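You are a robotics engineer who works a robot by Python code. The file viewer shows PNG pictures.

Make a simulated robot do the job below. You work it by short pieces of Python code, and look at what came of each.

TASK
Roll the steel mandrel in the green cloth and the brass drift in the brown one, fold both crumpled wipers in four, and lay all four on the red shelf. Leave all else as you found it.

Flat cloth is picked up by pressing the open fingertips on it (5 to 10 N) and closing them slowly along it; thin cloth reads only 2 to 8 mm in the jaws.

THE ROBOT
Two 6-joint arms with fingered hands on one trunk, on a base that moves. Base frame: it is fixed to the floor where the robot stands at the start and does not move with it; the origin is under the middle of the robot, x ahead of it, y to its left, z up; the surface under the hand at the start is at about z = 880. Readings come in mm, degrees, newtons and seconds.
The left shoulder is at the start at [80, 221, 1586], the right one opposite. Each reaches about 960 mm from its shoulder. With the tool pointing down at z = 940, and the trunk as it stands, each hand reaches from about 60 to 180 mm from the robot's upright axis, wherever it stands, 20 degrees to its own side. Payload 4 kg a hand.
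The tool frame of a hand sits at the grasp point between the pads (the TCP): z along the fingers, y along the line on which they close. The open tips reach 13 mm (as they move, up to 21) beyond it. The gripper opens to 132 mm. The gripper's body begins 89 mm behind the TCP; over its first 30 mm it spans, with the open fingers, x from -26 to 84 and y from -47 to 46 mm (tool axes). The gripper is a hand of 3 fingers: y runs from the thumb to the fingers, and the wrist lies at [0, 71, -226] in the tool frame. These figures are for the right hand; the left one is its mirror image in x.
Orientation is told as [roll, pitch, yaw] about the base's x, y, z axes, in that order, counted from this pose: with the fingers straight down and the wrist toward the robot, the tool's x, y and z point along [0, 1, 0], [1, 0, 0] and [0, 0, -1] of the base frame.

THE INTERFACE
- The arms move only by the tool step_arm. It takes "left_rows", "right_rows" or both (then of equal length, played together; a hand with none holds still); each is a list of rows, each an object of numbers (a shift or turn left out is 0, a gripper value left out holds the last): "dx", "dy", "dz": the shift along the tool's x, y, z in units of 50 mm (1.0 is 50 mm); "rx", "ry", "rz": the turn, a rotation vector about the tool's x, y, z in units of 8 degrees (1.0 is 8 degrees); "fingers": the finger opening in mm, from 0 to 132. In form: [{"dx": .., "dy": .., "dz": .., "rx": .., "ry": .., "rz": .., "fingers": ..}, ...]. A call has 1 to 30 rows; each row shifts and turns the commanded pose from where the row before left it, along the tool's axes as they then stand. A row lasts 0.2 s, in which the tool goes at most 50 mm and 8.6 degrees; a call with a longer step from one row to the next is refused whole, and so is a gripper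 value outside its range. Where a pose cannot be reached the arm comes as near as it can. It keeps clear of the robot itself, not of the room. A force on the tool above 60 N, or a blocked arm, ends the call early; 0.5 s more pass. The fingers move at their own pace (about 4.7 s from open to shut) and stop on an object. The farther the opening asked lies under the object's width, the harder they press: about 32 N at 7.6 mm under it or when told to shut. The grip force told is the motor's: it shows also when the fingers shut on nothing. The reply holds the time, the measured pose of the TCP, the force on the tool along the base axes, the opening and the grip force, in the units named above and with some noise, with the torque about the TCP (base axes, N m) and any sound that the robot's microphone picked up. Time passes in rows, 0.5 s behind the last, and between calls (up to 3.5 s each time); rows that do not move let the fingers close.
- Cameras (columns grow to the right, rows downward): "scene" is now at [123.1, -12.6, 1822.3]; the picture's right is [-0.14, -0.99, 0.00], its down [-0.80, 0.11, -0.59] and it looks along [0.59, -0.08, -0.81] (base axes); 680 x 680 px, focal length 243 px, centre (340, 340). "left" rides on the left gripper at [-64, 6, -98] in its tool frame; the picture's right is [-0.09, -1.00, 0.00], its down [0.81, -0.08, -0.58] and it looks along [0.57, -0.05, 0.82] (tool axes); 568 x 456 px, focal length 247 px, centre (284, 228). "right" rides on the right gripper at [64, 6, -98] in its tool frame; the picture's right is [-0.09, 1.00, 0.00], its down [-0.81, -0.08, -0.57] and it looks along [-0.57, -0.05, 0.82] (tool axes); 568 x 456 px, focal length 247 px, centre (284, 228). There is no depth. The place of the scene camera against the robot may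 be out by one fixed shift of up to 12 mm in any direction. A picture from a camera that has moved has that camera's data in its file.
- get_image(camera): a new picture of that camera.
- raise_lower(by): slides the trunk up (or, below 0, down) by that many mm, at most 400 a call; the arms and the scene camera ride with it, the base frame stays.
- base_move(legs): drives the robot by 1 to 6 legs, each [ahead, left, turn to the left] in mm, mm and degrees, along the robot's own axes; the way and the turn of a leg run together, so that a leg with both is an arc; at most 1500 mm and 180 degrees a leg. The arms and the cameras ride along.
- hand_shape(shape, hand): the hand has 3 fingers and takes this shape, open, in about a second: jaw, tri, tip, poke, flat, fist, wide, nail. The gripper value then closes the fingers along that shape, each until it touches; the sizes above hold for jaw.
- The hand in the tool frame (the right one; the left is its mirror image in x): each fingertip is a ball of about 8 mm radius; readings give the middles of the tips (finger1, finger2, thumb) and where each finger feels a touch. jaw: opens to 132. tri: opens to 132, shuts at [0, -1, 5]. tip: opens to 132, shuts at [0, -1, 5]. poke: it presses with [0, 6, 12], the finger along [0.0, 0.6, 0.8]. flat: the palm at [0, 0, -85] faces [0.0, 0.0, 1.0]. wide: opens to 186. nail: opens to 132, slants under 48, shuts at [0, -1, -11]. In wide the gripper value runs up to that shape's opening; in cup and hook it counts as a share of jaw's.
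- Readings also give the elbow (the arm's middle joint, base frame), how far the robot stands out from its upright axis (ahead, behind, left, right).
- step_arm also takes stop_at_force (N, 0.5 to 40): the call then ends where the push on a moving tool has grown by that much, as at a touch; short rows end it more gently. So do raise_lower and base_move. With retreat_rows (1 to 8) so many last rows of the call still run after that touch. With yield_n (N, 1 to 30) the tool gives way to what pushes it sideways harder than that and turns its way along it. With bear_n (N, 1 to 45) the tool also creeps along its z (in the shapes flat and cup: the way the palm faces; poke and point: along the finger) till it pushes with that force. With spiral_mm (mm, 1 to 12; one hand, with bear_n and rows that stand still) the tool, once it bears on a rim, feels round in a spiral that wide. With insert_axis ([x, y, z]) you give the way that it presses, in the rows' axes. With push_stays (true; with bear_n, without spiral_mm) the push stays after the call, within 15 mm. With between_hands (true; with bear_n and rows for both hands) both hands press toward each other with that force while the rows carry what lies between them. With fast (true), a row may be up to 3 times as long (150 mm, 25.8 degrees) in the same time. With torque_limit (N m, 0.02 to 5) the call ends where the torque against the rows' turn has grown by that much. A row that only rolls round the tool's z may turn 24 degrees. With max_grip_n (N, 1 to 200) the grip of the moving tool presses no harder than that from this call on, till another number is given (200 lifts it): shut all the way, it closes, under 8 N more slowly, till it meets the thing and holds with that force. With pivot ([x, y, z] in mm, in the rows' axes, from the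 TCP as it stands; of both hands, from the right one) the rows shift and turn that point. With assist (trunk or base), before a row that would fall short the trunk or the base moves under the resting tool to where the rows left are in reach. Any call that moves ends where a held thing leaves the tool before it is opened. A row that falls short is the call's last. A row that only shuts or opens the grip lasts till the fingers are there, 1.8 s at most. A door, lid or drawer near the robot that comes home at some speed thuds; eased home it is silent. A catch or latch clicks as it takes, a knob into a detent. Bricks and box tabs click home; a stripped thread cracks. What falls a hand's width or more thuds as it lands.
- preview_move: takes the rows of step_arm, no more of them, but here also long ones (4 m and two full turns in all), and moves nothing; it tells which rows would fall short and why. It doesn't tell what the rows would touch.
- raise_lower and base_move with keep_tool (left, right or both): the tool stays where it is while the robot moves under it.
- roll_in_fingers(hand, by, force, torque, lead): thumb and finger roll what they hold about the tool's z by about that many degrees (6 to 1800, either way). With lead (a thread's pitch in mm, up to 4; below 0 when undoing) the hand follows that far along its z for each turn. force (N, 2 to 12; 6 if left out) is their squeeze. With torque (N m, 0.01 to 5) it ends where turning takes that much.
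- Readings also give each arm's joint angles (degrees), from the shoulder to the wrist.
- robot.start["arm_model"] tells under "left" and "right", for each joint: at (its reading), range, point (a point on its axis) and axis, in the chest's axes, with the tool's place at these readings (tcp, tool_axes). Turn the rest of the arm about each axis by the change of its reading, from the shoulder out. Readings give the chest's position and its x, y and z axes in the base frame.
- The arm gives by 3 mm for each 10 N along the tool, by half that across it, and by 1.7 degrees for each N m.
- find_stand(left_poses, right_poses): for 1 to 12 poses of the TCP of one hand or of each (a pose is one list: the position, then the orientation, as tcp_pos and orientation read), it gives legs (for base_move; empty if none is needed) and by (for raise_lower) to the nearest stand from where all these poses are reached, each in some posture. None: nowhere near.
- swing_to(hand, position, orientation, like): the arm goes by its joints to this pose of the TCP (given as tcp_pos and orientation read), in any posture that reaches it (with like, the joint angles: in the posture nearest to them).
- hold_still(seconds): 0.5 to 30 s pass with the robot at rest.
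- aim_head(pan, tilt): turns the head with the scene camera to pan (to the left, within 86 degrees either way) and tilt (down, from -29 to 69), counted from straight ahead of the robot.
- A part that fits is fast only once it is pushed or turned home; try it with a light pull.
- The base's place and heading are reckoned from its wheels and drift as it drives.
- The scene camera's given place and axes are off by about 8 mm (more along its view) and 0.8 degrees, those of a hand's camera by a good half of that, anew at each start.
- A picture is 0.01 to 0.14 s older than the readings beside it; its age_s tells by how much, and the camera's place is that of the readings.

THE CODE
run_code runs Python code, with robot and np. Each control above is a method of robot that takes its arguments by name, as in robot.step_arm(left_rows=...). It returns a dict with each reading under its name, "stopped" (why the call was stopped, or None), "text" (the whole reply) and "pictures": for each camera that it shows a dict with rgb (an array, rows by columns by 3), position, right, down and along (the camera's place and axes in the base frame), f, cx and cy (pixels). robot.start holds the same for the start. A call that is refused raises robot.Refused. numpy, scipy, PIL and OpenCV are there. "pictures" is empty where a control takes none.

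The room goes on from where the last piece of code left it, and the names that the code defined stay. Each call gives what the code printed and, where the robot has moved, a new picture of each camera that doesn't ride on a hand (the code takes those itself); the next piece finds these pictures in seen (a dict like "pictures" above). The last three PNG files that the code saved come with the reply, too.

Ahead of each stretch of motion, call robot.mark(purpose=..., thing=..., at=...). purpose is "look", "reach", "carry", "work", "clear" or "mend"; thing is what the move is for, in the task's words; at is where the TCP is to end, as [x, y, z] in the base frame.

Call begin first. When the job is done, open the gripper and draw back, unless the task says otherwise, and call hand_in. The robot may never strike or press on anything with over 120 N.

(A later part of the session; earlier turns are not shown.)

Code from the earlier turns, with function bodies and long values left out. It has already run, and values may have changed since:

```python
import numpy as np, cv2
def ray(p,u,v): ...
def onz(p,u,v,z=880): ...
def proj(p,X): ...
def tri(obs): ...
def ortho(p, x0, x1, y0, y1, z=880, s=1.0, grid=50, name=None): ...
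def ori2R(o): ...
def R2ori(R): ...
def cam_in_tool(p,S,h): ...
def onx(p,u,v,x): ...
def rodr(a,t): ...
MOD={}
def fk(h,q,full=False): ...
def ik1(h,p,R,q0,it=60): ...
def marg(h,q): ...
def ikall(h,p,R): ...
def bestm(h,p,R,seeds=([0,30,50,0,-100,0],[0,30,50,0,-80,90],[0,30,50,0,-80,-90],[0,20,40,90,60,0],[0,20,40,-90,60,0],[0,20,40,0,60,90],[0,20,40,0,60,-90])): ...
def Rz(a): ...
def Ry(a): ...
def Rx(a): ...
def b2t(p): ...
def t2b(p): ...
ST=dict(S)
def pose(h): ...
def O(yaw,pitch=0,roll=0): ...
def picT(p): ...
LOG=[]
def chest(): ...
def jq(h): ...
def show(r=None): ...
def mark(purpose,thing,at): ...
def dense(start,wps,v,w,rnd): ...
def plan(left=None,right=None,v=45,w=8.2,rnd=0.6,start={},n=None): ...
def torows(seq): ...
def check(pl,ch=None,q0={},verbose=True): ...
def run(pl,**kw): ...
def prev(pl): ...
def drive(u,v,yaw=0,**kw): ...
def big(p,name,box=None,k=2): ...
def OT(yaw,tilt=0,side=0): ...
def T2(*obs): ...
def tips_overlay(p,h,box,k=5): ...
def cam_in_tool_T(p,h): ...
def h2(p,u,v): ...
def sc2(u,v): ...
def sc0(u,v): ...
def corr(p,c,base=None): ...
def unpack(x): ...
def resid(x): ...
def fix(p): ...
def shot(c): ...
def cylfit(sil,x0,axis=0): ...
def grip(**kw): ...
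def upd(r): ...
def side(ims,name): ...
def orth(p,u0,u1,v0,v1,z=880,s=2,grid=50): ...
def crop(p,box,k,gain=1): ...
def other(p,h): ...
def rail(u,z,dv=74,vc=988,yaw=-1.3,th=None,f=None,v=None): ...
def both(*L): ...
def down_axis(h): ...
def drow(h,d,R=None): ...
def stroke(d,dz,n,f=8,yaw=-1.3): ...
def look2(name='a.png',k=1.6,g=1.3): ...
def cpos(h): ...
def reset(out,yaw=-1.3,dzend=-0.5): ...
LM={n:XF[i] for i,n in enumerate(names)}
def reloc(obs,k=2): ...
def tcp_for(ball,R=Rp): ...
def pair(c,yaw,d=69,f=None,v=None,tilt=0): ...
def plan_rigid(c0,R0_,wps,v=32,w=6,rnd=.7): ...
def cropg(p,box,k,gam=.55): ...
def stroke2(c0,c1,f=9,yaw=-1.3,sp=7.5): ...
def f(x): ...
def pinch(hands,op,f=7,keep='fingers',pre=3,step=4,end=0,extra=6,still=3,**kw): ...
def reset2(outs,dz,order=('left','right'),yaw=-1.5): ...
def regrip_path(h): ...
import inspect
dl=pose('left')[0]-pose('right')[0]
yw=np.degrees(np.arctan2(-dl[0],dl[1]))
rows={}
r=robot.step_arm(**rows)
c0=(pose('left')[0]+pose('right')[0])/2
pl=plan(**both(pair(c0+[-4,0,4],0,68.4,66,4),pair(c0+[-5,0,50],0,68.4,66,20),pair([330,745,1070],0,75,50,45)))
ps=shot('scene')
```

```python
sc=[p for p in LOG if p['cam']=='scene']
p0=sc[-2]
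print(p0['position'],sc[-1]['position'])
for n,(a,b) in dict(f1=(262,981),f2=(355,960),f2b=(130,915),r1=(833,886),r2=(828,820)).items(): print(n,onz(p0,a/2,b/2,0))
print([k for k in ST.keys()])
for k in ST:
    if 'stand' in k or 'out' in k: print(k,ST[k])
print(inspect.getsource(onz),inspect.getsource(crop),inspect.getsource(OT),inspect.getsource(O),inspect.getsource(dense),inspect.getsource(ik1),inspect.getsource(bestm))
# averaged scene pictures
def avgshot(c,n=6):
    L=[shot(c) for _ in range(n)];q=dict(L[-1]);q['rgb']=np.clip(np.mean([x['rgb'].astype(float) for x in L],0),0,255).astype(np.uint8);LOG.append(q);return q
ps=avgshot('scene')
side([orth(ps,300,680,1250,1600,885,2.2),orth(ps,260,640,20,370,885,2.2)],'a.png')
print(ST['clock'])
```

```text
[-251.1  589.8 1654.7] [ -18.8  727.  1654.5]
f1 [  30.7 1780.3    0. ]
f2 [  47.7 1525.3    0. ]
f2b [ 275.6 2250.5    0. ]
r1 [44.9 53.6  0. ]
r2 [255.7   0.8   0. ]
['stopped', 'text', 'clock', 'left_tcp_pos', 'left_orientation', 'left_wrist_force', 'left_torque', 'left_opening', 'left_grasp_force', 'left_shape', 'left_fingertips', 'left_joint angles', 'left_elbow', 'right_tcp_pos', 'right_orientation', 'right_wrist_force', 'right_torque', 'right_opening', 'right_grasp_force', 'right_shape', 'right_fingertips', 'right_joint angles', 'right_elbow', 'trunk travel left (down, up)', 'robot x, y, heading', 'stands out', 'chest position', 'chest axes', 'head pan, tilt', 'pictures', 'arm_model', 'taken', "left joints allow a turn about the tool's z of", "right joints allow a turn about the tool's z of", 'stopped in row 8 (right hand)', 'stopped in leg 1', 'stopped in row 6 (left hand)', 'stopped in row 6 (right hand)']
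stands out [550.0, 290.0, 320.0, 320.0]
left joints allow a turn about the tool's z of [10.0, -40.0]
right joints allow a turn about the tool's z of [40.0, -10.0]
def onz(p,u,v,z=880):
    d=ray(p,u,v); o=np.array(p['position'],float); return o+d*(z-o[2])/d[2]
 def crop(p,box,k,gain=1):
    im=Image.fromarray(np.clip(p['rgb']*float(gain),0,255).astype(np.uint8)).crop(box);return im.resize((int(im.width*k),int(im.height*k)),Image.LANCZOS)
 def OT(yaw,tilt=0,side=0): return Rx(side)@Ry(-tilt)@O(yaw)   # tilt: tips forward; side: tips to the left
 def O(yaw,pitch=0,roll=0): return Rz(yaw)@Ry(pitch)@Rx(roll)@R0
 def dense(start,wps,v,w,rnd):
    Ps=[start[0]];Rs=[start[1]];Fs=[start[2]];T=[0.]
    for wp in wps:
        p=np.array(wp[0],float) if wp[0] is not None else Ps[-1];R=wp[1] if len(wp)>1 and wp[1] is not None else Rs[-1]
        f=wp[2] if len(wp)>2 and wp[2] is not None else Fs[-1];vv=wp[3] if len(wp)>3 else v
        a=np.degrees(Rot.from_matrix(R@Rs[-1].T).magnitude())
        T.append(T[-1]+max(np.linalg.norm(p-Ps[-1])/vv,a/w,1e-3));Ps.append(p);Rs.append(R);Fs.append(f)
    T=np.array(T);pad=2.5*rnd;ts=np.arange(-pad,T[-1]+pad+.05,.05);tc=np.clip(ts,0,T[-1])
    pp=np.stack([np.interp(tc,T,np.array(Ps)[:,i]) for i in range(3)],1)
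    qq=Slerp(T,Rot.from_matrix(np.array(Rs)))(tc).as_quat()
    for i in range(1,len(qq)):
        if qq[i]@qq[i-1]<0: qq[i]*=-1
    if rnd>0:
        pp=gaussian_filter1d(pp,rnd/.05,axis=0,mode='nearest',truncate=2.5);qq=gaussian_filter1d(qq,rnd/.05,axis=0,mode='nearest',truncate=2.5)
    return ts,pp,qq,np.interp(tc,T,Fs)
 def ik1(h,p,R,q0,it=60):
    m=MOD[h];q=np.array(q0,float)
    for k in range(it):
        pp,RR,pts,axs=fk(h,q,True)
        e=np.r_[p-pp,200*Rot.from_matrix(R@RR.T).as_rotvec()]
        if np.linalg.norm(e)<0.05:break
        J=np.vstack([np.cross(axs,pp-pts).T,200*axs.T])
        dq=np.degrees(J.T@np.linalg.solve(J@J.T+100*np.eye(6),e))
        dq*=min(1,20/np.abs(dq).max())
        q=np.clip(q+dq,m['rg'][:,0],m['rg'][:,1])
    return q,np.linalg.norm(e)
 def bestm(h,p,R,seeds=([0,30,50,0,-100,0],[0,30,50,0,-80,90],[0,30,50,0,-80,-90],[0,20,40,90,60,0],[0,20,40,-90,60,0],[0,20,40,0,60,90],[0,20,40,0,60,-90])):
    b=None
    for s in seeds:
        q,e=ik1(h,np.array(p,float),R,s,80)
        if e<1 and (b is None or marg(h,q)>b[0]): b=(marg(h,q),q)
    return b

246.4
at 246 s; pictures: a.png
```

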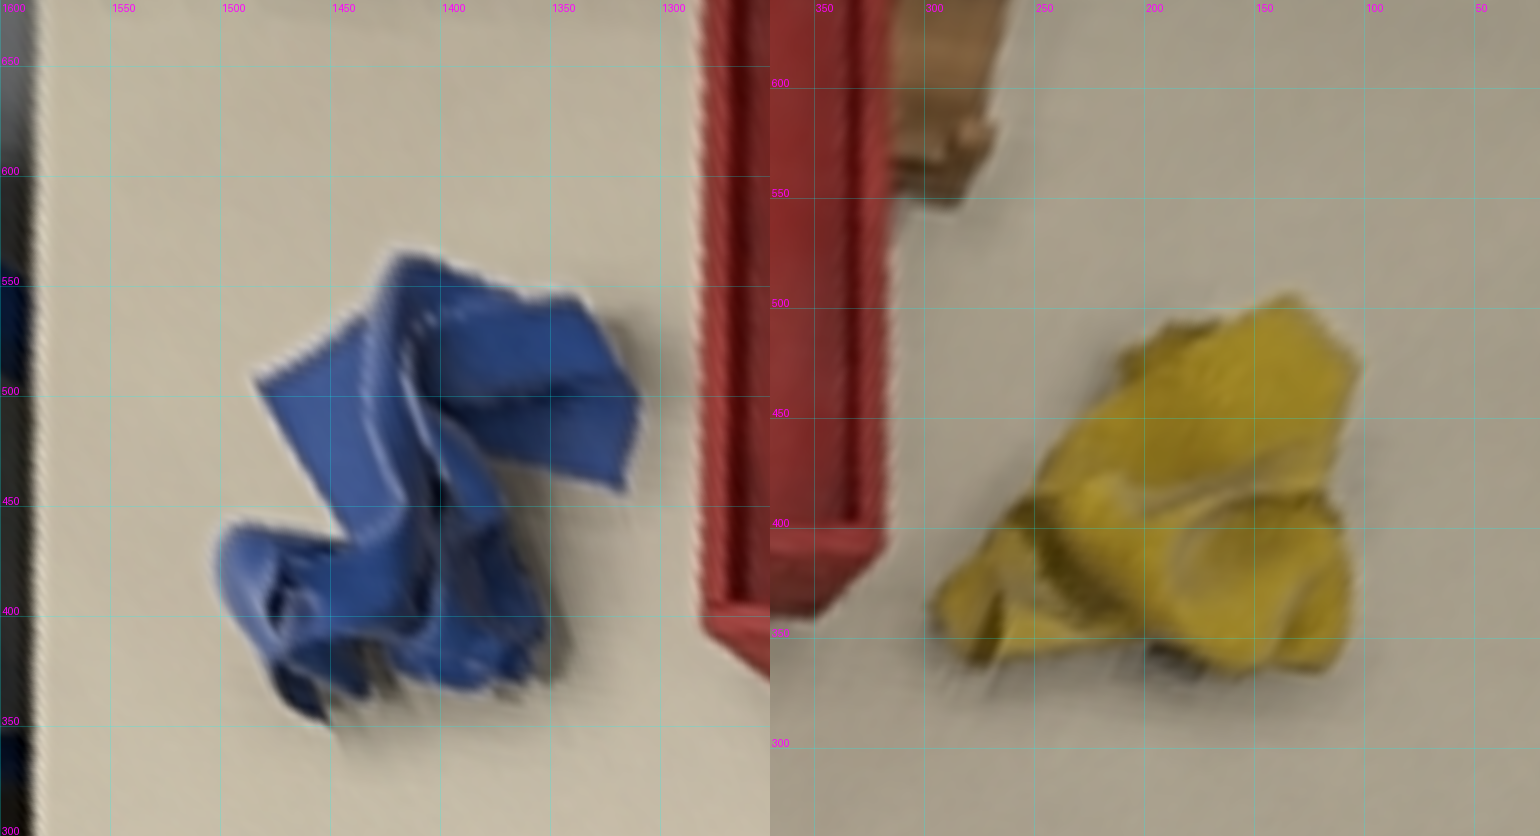

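```python
mark('reach','blue wiper',[200,1400,1070])
drive(-275,1395)
ps=avgshot('scene')
big(ps,'s.png')
side([orth(ps,300,640,1230,1600,885,2.6)],'a.png')
```

```text
t 250.3 stopped: None
left [ 225.9 1441.2 1068.5] [ -0.1  -0.1 178. ] open 51.0 grip 0.1 F [-0.1, -0.4, 1.2] q [ -24    9  128  -15  -99 -164]
right [ 220.  1290.3 1069.6] [ -0.1   0.  177.8] open 50.4 grip 0.0 F [-0.4, 0.5, -0.3] q [ -24    9  128  -16  -99 -163]
chest [-252.8 1378.8 1436.5] -1.8
base [-254.2 1379.2    0. ]
at 250 s; pictures: scene, s.png, a.png
```

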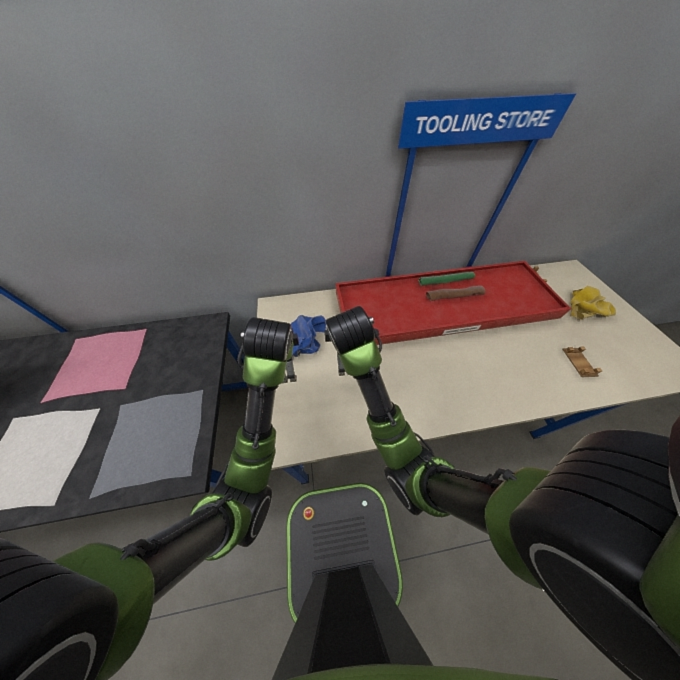

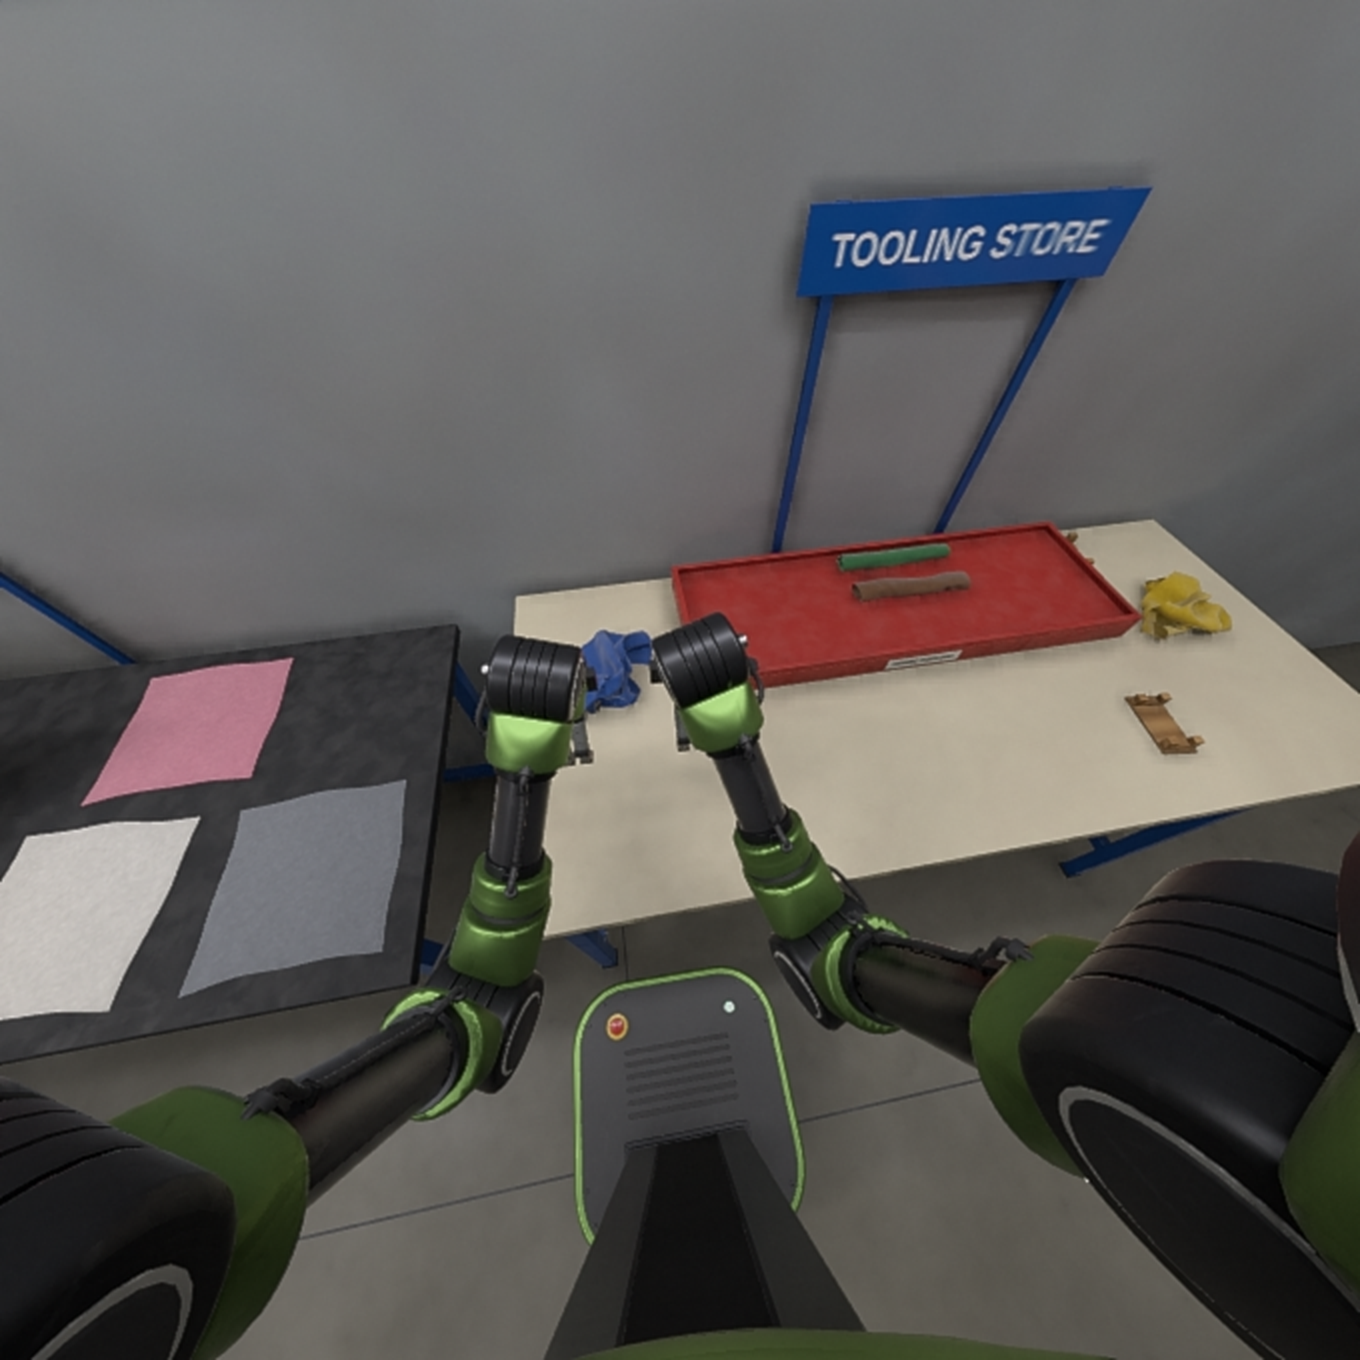

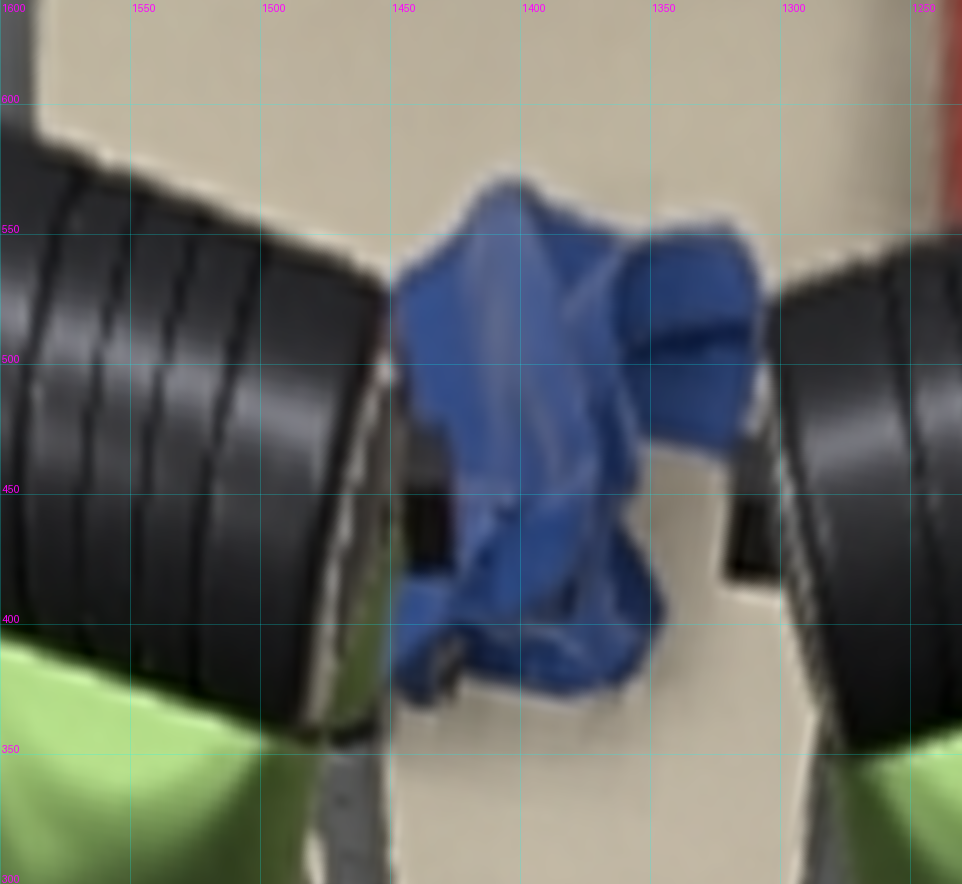

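```python
pl=plan(left=[([470,1505,1010],OT(-155,8),60)],right=[([460,1295,1010],OT(165,8),60)],v=48)
check(pl)
mark('reach','blue wiper',[470,1505,1010])
run(pl)
pr=avgshot('right',3);pl_=avgshot('left',3)
big(pr,'r.png',k=2.4);big(pl_,'l.png',k=2.4)
```

```text
left rows 9 err 0.0 margin 8.2 jump 9 qend [ -11   31   79  -26  -71 -141] wrist [ 375. 1475. 1220.]
right rows 9 err 0.0 margin 9.0 jump 9 qend [ -18   32   77  -23  -67 -147] wrist [ 361. 1313. 1219.]
arm gap 151
t 252.5 stopped: None
left [ 469.3 1506.8 1010.2] [   3.5    7.1 -154.8] open 59.4 grip 0.0 F [-0.1, -0.8, 0.8] q [ -11   30   82  -26  -72 -142]
right [ 459.4 1296.6 1010.3] [ -2.    7.7 164.8] open 59.5 grip 0.0 F [0.2, -0.5, 0.0] q [ -18   32   79  -23  -69 -148]
chest [-251.6 1381.3 1436.5] -1.8
at 252 s; pictures: scene, r.png, l.png
```

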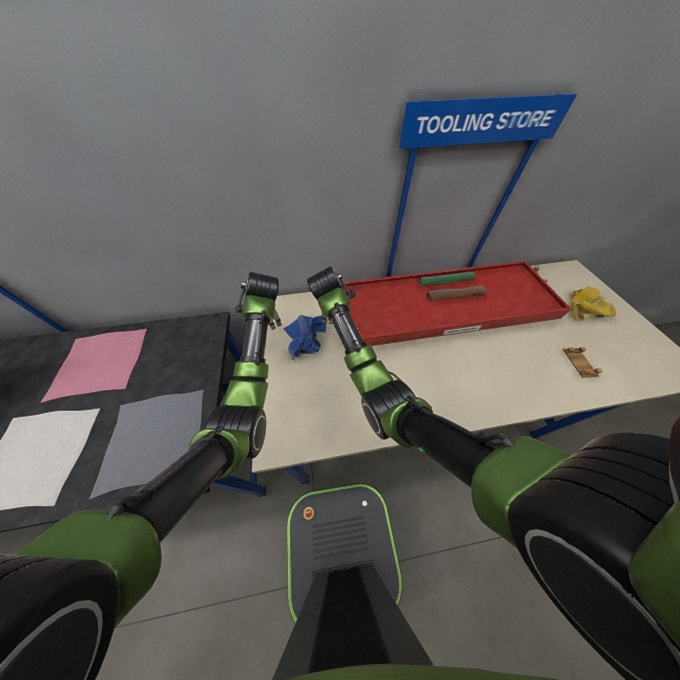

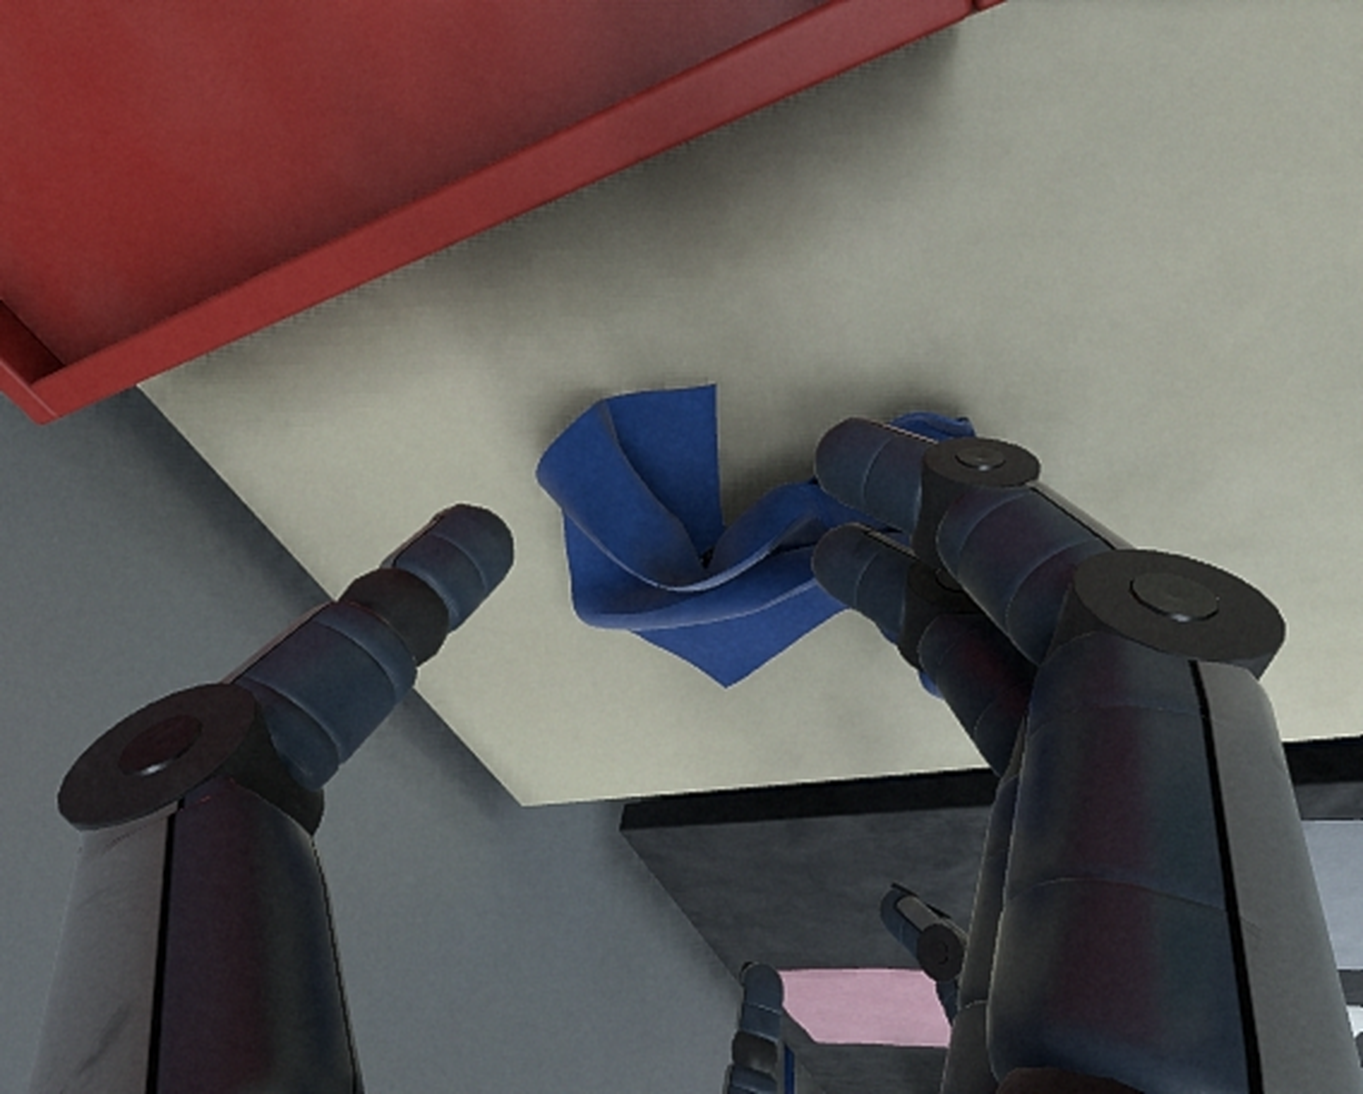

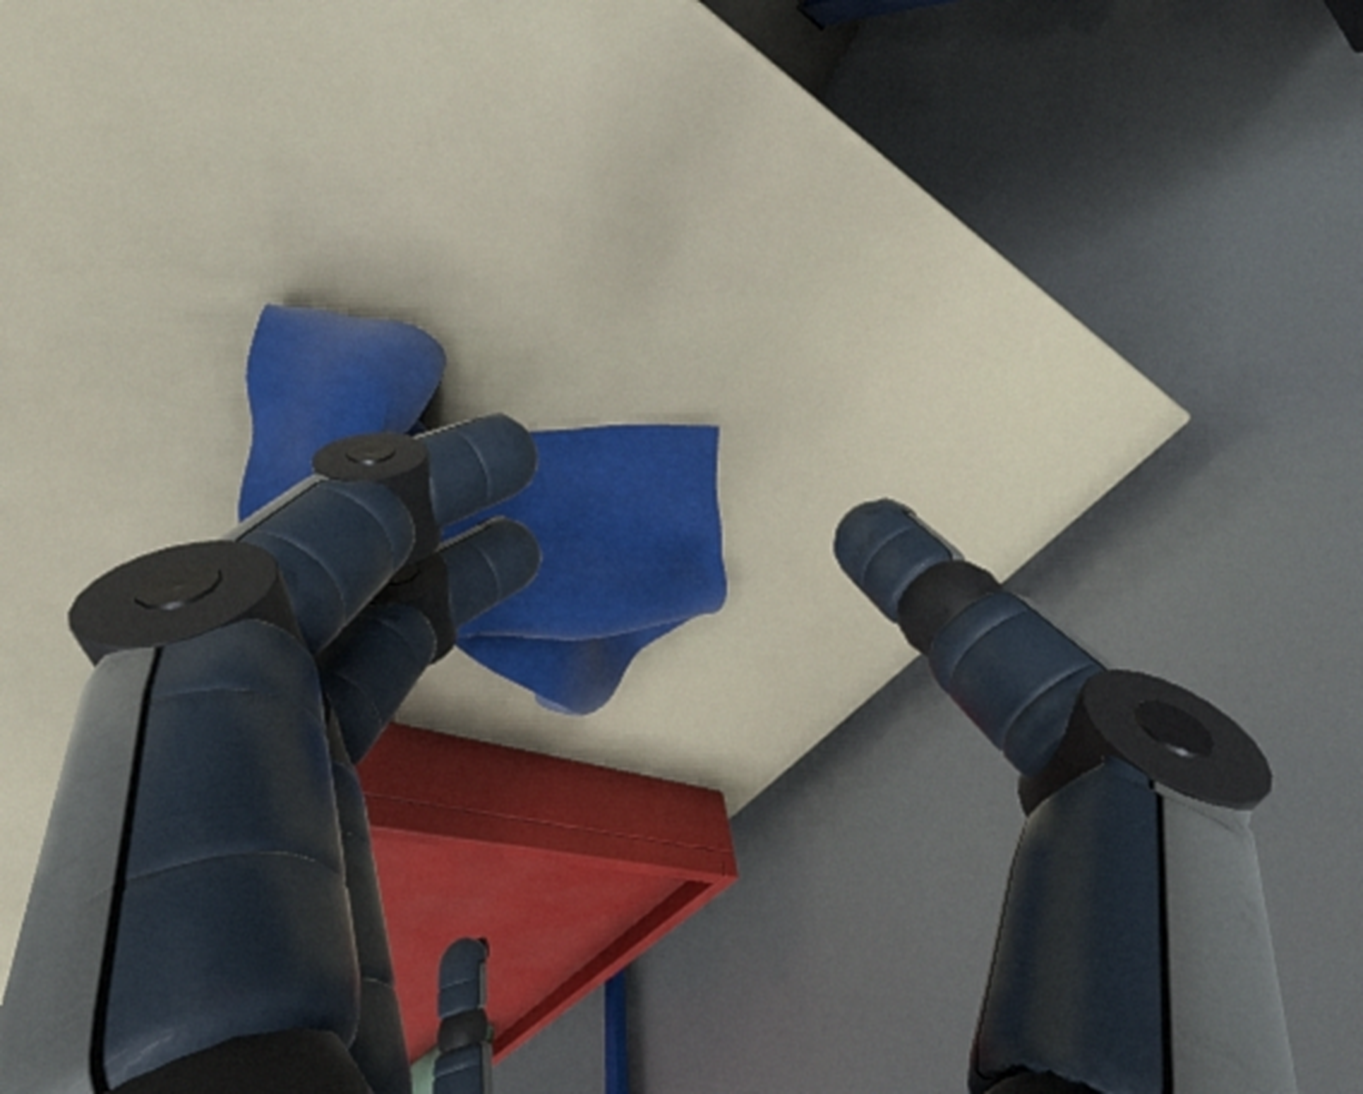

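```python
ps=avgshot('scene')
side([crop(pr,(200,140,420,310),4.5,1.7),crop(ps,(275,300,340,370),11,1.3)],'a.png')
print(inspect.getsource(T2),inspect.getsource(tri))
k=2.4/2
print('A',T2((pr,727/k,688/k),(pl_,719/k,427/k)))
print('A onz',onz(pl_,719/2.4,427/2.4,882),onz(pr,727/2.4,688/2.4,882))
for z in(882,890,900):print('B onz',onz(pr,716/2.4,384/2.4,z))
print('bench corner',onz(pl_,1191/2.4,416/2.4,880),onz(pr,523/2.4,805/2.4,880),LM['tbl'])
side([orth(pr,330,620,1260,1540,882,2.2),orth(pl_,330,620,1260,1540,882,2.2),orth(ps,330,620,1260,1540,882,2.2)],'b.png')
```

```text
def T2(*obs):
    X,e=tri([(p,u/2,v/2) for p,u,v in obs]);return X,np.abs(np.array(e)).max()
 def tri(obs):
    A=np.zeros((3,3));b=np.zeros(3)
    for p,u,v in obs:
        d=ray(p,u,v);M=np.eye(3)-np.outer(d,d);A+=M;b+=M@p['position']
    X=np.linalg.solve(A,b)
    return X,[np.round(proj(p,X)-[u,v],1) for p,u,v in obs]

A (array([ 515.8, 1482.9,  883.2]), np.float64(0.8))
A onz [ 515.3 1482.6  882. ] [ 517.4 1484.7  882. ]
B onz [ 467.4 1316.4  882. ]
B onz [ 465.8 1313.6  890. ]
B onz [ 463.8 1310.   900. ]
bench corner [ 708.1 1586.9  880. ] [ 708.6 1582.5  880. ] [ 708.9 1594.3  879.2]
at 252 s; pictures: a.png, b.png
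```

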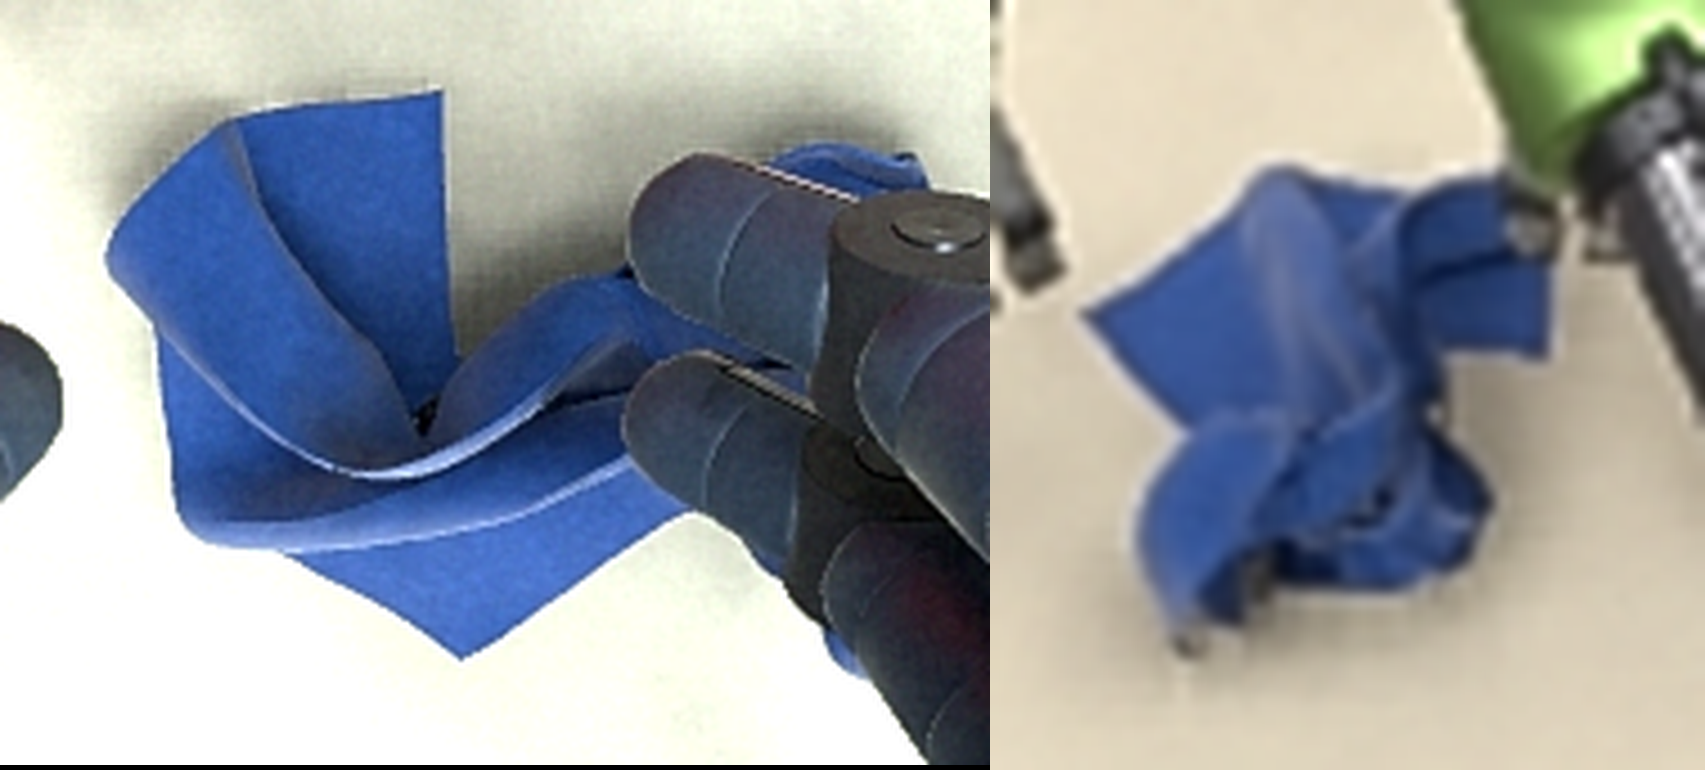

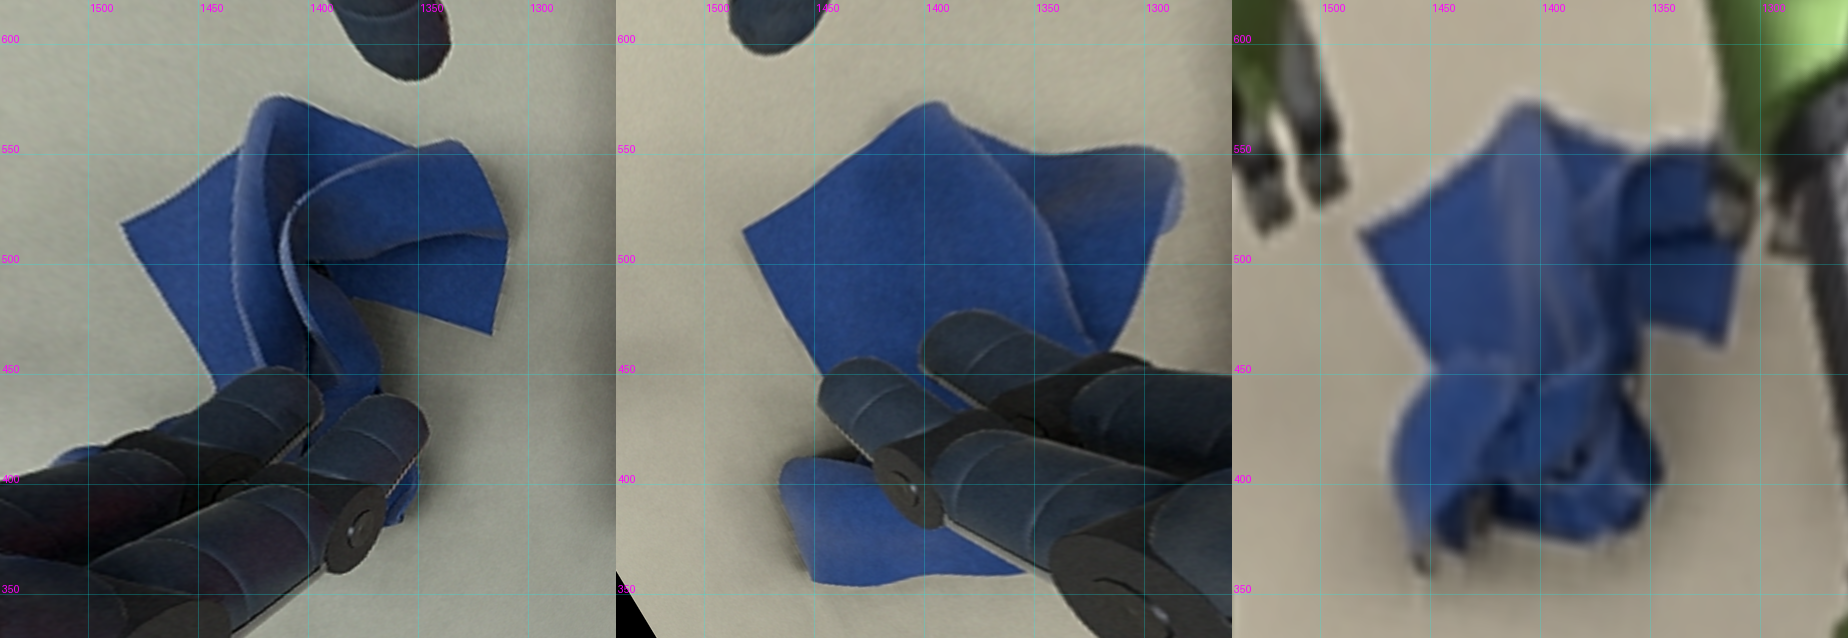

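```python
c,Rc=chest()
print(MOD['right']['rg'],ST['trunk travel left (down, up)'])
def tryik(h,p,R,dz=0,q0=None,cc=None):
    c,Rc=cc or chest();c=c+[0,0,dz]
    q,e=ik1(h,Rc.T@(np.array(p,float)-c)-np.array([0,0,5.]),Rc.T@R,jq(h) if q0 is None else q0,150);return np.round(q).astype(int),round(e,1),round(marg(h,q),1)
for dz in(0,-100,-150,-200,-250):
    for tilt in(0,6,12):
        print(dz,tilt,'B',tryik('right',[486,1339,894],OT(80,tilt),dz,[-20,40,40,0,-60,-60]),'A',tryik('left',[492,1455,894],OT(-150,tilt),dz))
```

```text
[[-107.  107.]
 [ -66.  124.]
 [   2.  147.]
 [-164.  164.]
 [-115.  115.]
 [-172.  172.]] [-689.0, 151.0]
0 0 B (array([-22,  55,  22, -32, -96, -57]), np.float64(67.6), np.float64(19.0)) A (array([ -15,   46,   36,  -34,  -57, -121]), np.float64(0.0), np.float64(33.9))
0 6 B (array([-23,  55,  22, -34, -92, -53]), np.float64(50.3), np.float64(20.0)) A (array([ -15,   39,   46,  -37,  -56, -119]), np.float64(0.0), np.float64(44.2))
0 12 B (array([-23,  54,  23, -36, -88, -49]), np.float64(33.8), np.float64(20.5)) A (array([ -16,   35,   53,  -41,  -53, -115]), np.float64(0.0), np.float64(51.0))
-100 0 B (array([-22,  72,   2, -33, -94, -56]), np.float64(36.6), np.float64(0.0)) A (array([ -15,   43,   57,  -29,  -73, -132]), np.float64(0.0), np.float64(40.4))
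-100 6 B (array([-23,  71,   2, -35, -91, -52]), np.float64(18.3), np.float64(0.0)) A (array([ -15,   39,   64,  -32,  -70, -130]), np.float64(0.0), np.float64(42.5))
-100 12 B (array([-23,  62,  20, -38, -95, -53]), np.float64(0.0), np.float64(18.5)) A (array([ -16,   34,   70,  -35,  -67, -127]), np.float64(0.0), np.float64(45.2))
-150 0 B (array([-22,  74,   5, -33, -99, -59]), np.float64(26.3), np.float64(3.4)) A (array([ -15,   45,   63,  -28,  -79, -135]), np.float64(0.0), np.float64(35.7))
-150 6 B (array([ -23,   69,   15,  -36, -100,  -58]), np.float64(3.5), np.float64(13.3)) A (array([ -15,   40,   70,  -31,  -76, -133]), np.float64(0.0), np.float64(38.6))
-150 12 B (array([ -23,   58,   36,  -39, -104,  -61]), np.float64(0.0), np.float64(10.7)) A (array([ -16,   36,   75,  -33,  -73, -131]), np.float64(0.0), np.float64(40.9))
-200 0 B (array([ -22,   79,    2,  -34, -101,  -60]), np.float64(16.6), np.float64(0.0)) A (array([ -15,   47,   67,  -28,  -85, -138]), np.float64(0.0), np.float64(30.0))
-200 6 B (array([ -23,   68,   26,  -38, -108,  -64]), np.float64(0.0), np.float64(7.2)) A (array([ -15,   43,   74,  -30,  -82, -137]), np.float64(0.0), np.float64(33.0))
-200 12 B (array([ -23,   59,   43,  -40, -110,  -66]), np.float64(0.0), np.float64(4.7)) A (array([ -16,   39,   79,  -32,  -78, -135]), np.float64(0.0), np.float64(36.7))
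-250 0 B (array([ -22,   75,   19,  -36, -112,  -68]), np.float64(10.1), np.float64(3.2)) A (array([ -15,   50,   70,  -28,  -90, -141]), np.float64(0.0), np.float64(24.9))
-250 6 B (array([ -23,   68,   33,  -39, -114,  -70]), np.float64(0.0), np.float64(1.2)) A (array([ -15,   46,   76,  -30,  -87, -140]), np.float64(0.0), np.float64(27.8))
-250 12 B (array([ -23,   61,   47,  -42, -115,  -70]), np.float64(0.0), np.float64(0.1)) A (array([ -16,   42,   82,  -32,  -84, -138]), np.float64(0.0), np.float64(31.5))
at 252 s; pictures: none, as the robot has not moved
```

```python
RB=OT(80,9,-2)
print('thumb/finger dz',[np.round((RB@np.array(t))[2],1) for t in([0,-20,4],[12,20,5],[-12,20,5])])
RB=OT(80,9,2);print([np.round((RB@np.array(t))[2],1) for t in([0,-20,4],[12,20,5],[-12,20,5])])
pl=plan(left=[([470,1570,1110],OT(-150,6),28)],right=[([484,1336,1075],RB,26)],v=45)
check(pl)
```

```text
thumb/finger dz [np.float64(-3.8), np.float64(-7.0), np.float64(-3.2)]
[np.float64(-5.2), np.float64(-5.5), np.float64(-1.9)]
left rows 14 err 0.0 margin 23.4 jump 2 qend [  -5   37   87  -23  -85 -149] wrist [ 386. 1535. 1323.]
right rows 14 err 0.0 margin 6.5 jump 8 qend [ -22   60   38  -37 -108  -65] wrist [ 461. 1398. 1297.]
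arm gap 135
at 252 s; pictures: none, as the robot has not moved
```

```python
mark('reach','blue wiper',[484,1336,940])
run(pl)
r=robot.raise_lower(by=-135);show(r)
pr=avgshot('right',3);pl_=avgshot('left',3)
big(pr,'r.png',k=2.4)
side([orth(pr,420,580,1270,1430,882,4),orth(pl_,330,620,1260,1540,882,2.2)],'b.png')
```

```text
t 256.7 stopped: None
left [ 470.5 1569.7 1109.8] [   3.1    5.5 -150.1] open 27.8 grip 0.0 F [0.3, -0.7, 0.7] q [  -5   37   90  -23  -86 -149]
right [ 483.9 1336.3 1074.6] [-8.4 -3.6 80.4] open 26.1 grip 0.1 F [-0.2, -0.6, -0.4] q [ -22   58   43  -38 -111  -67]
chest [-250.4 1381.9 1436.4] -1.8
t 259.1 stopped: None
left [ 470.  1569.5  975.9] [   3.1    5.5 -150.1] open 27.8 grip 0.0 F [0.3, -0.8, 1.7] q [  -5   37   90  -23  -86 -149]
right [ 483.8 1335.8  940.5] [-8.4 -3.6 80.5] open 26.1 grip 0.0 F [-0.1, 0.1, -0.1] q [ -22   59   43  -38 -111  -68]
chest [-251.2 1381.9 1301.4] -1.8
at 259 s; pictures: scene, r.png, b.png
```

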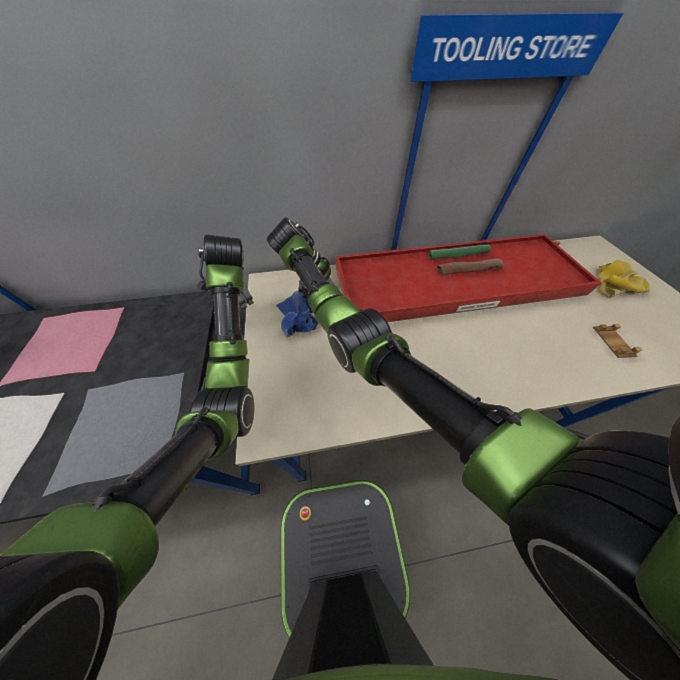

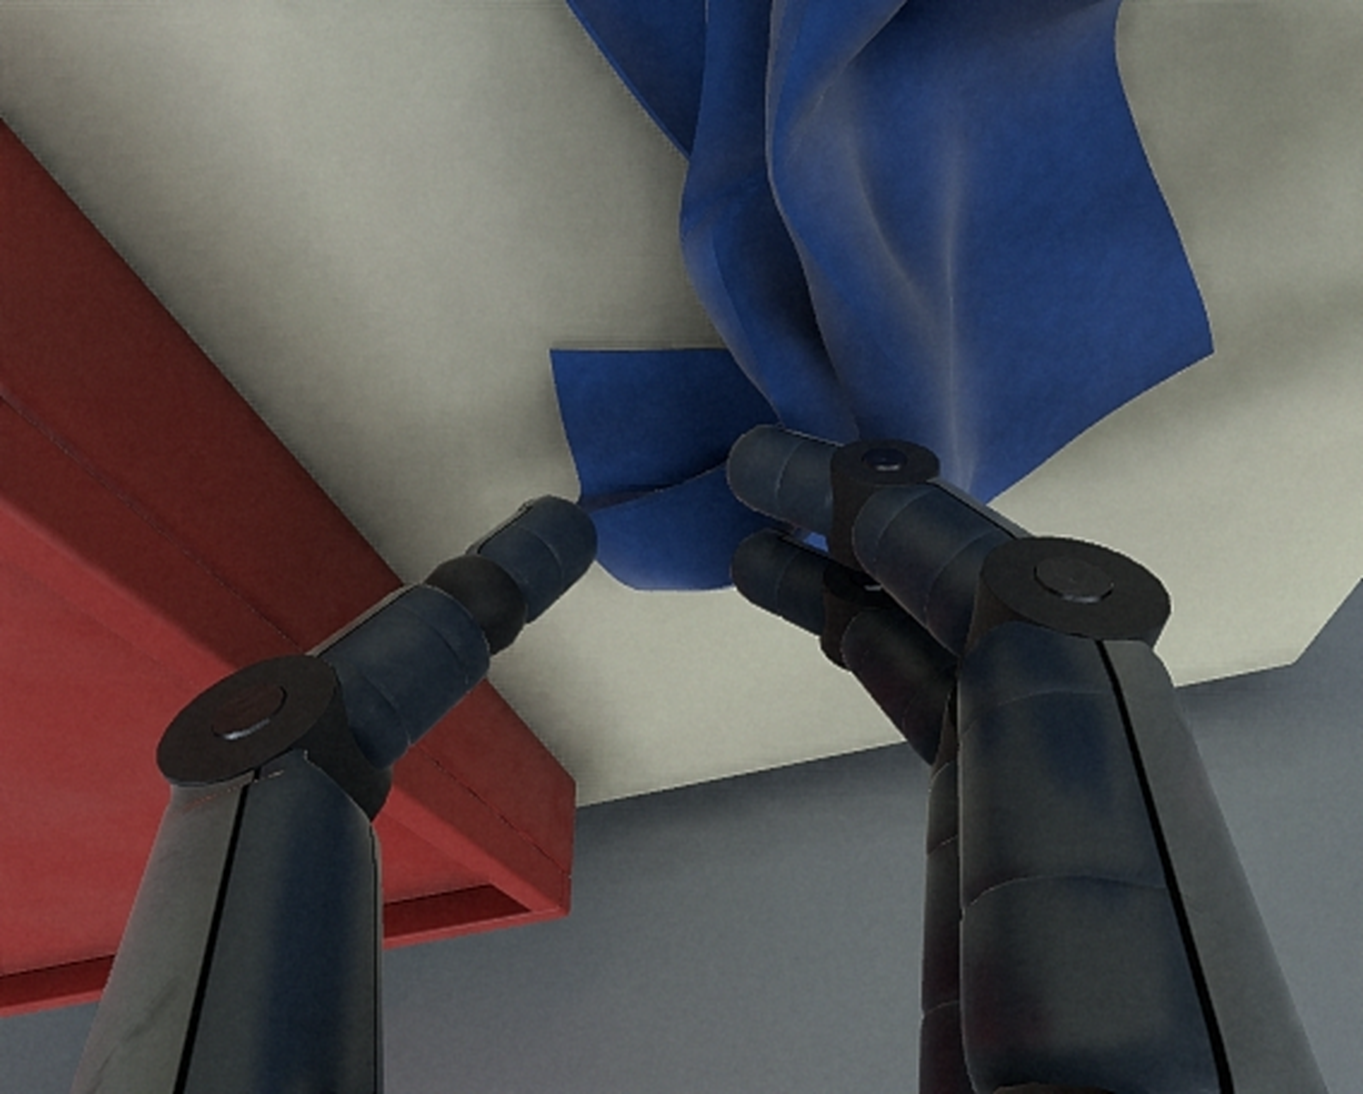

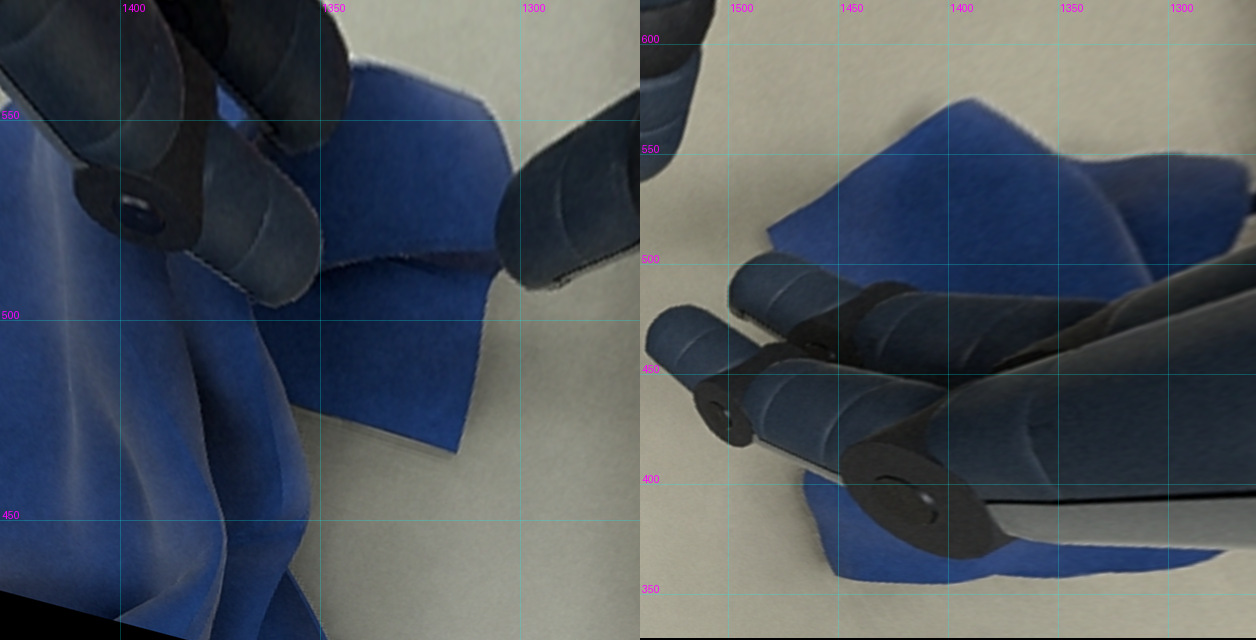

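```python
RB=OT(77,9,2)
pl=plan(right=[([486,1323,918],RB,24,16),([487,1325,902],RB,24,10),([489.7,1337.3,900],RB,24,6)],rnd=.4)
check(pl);run(pl)
pr=avgshot('right',2);big(pr,'r.png',box=(130,90,450,330),k=4)
print(ST['right_fingertips'])
```

```text
right rows 8 err 0.0 margin 6.4 jump 4 qend [ -22   66   20  -34 -100  -56] wrist [ 470. 1398. 1123.]
t 261.1 stopped: None
left [ 470.2 1569.5  975.1] [   3.1    5.5 -150.1] open 27.8 grip 0.1 F [0.1, -1.0, 1.5] q [  -5   37   90  -23  -86 -149]
right [ 490.8 1337.9  899.4] [-8.4 -4.  77.2] open 24.4 grip 0.1 F [0.1, -0.7, 0.7] q [ -22   62   29  -35 -104  -58]
chest [-250.9 1381.8 1301.4] -1.8
[[11.4, 20.0, 4.6], [-12.3, 19.7, 4.8], [0.3, -20.6, 3.8]]
at 261 s; pictures: scene, r.png
```

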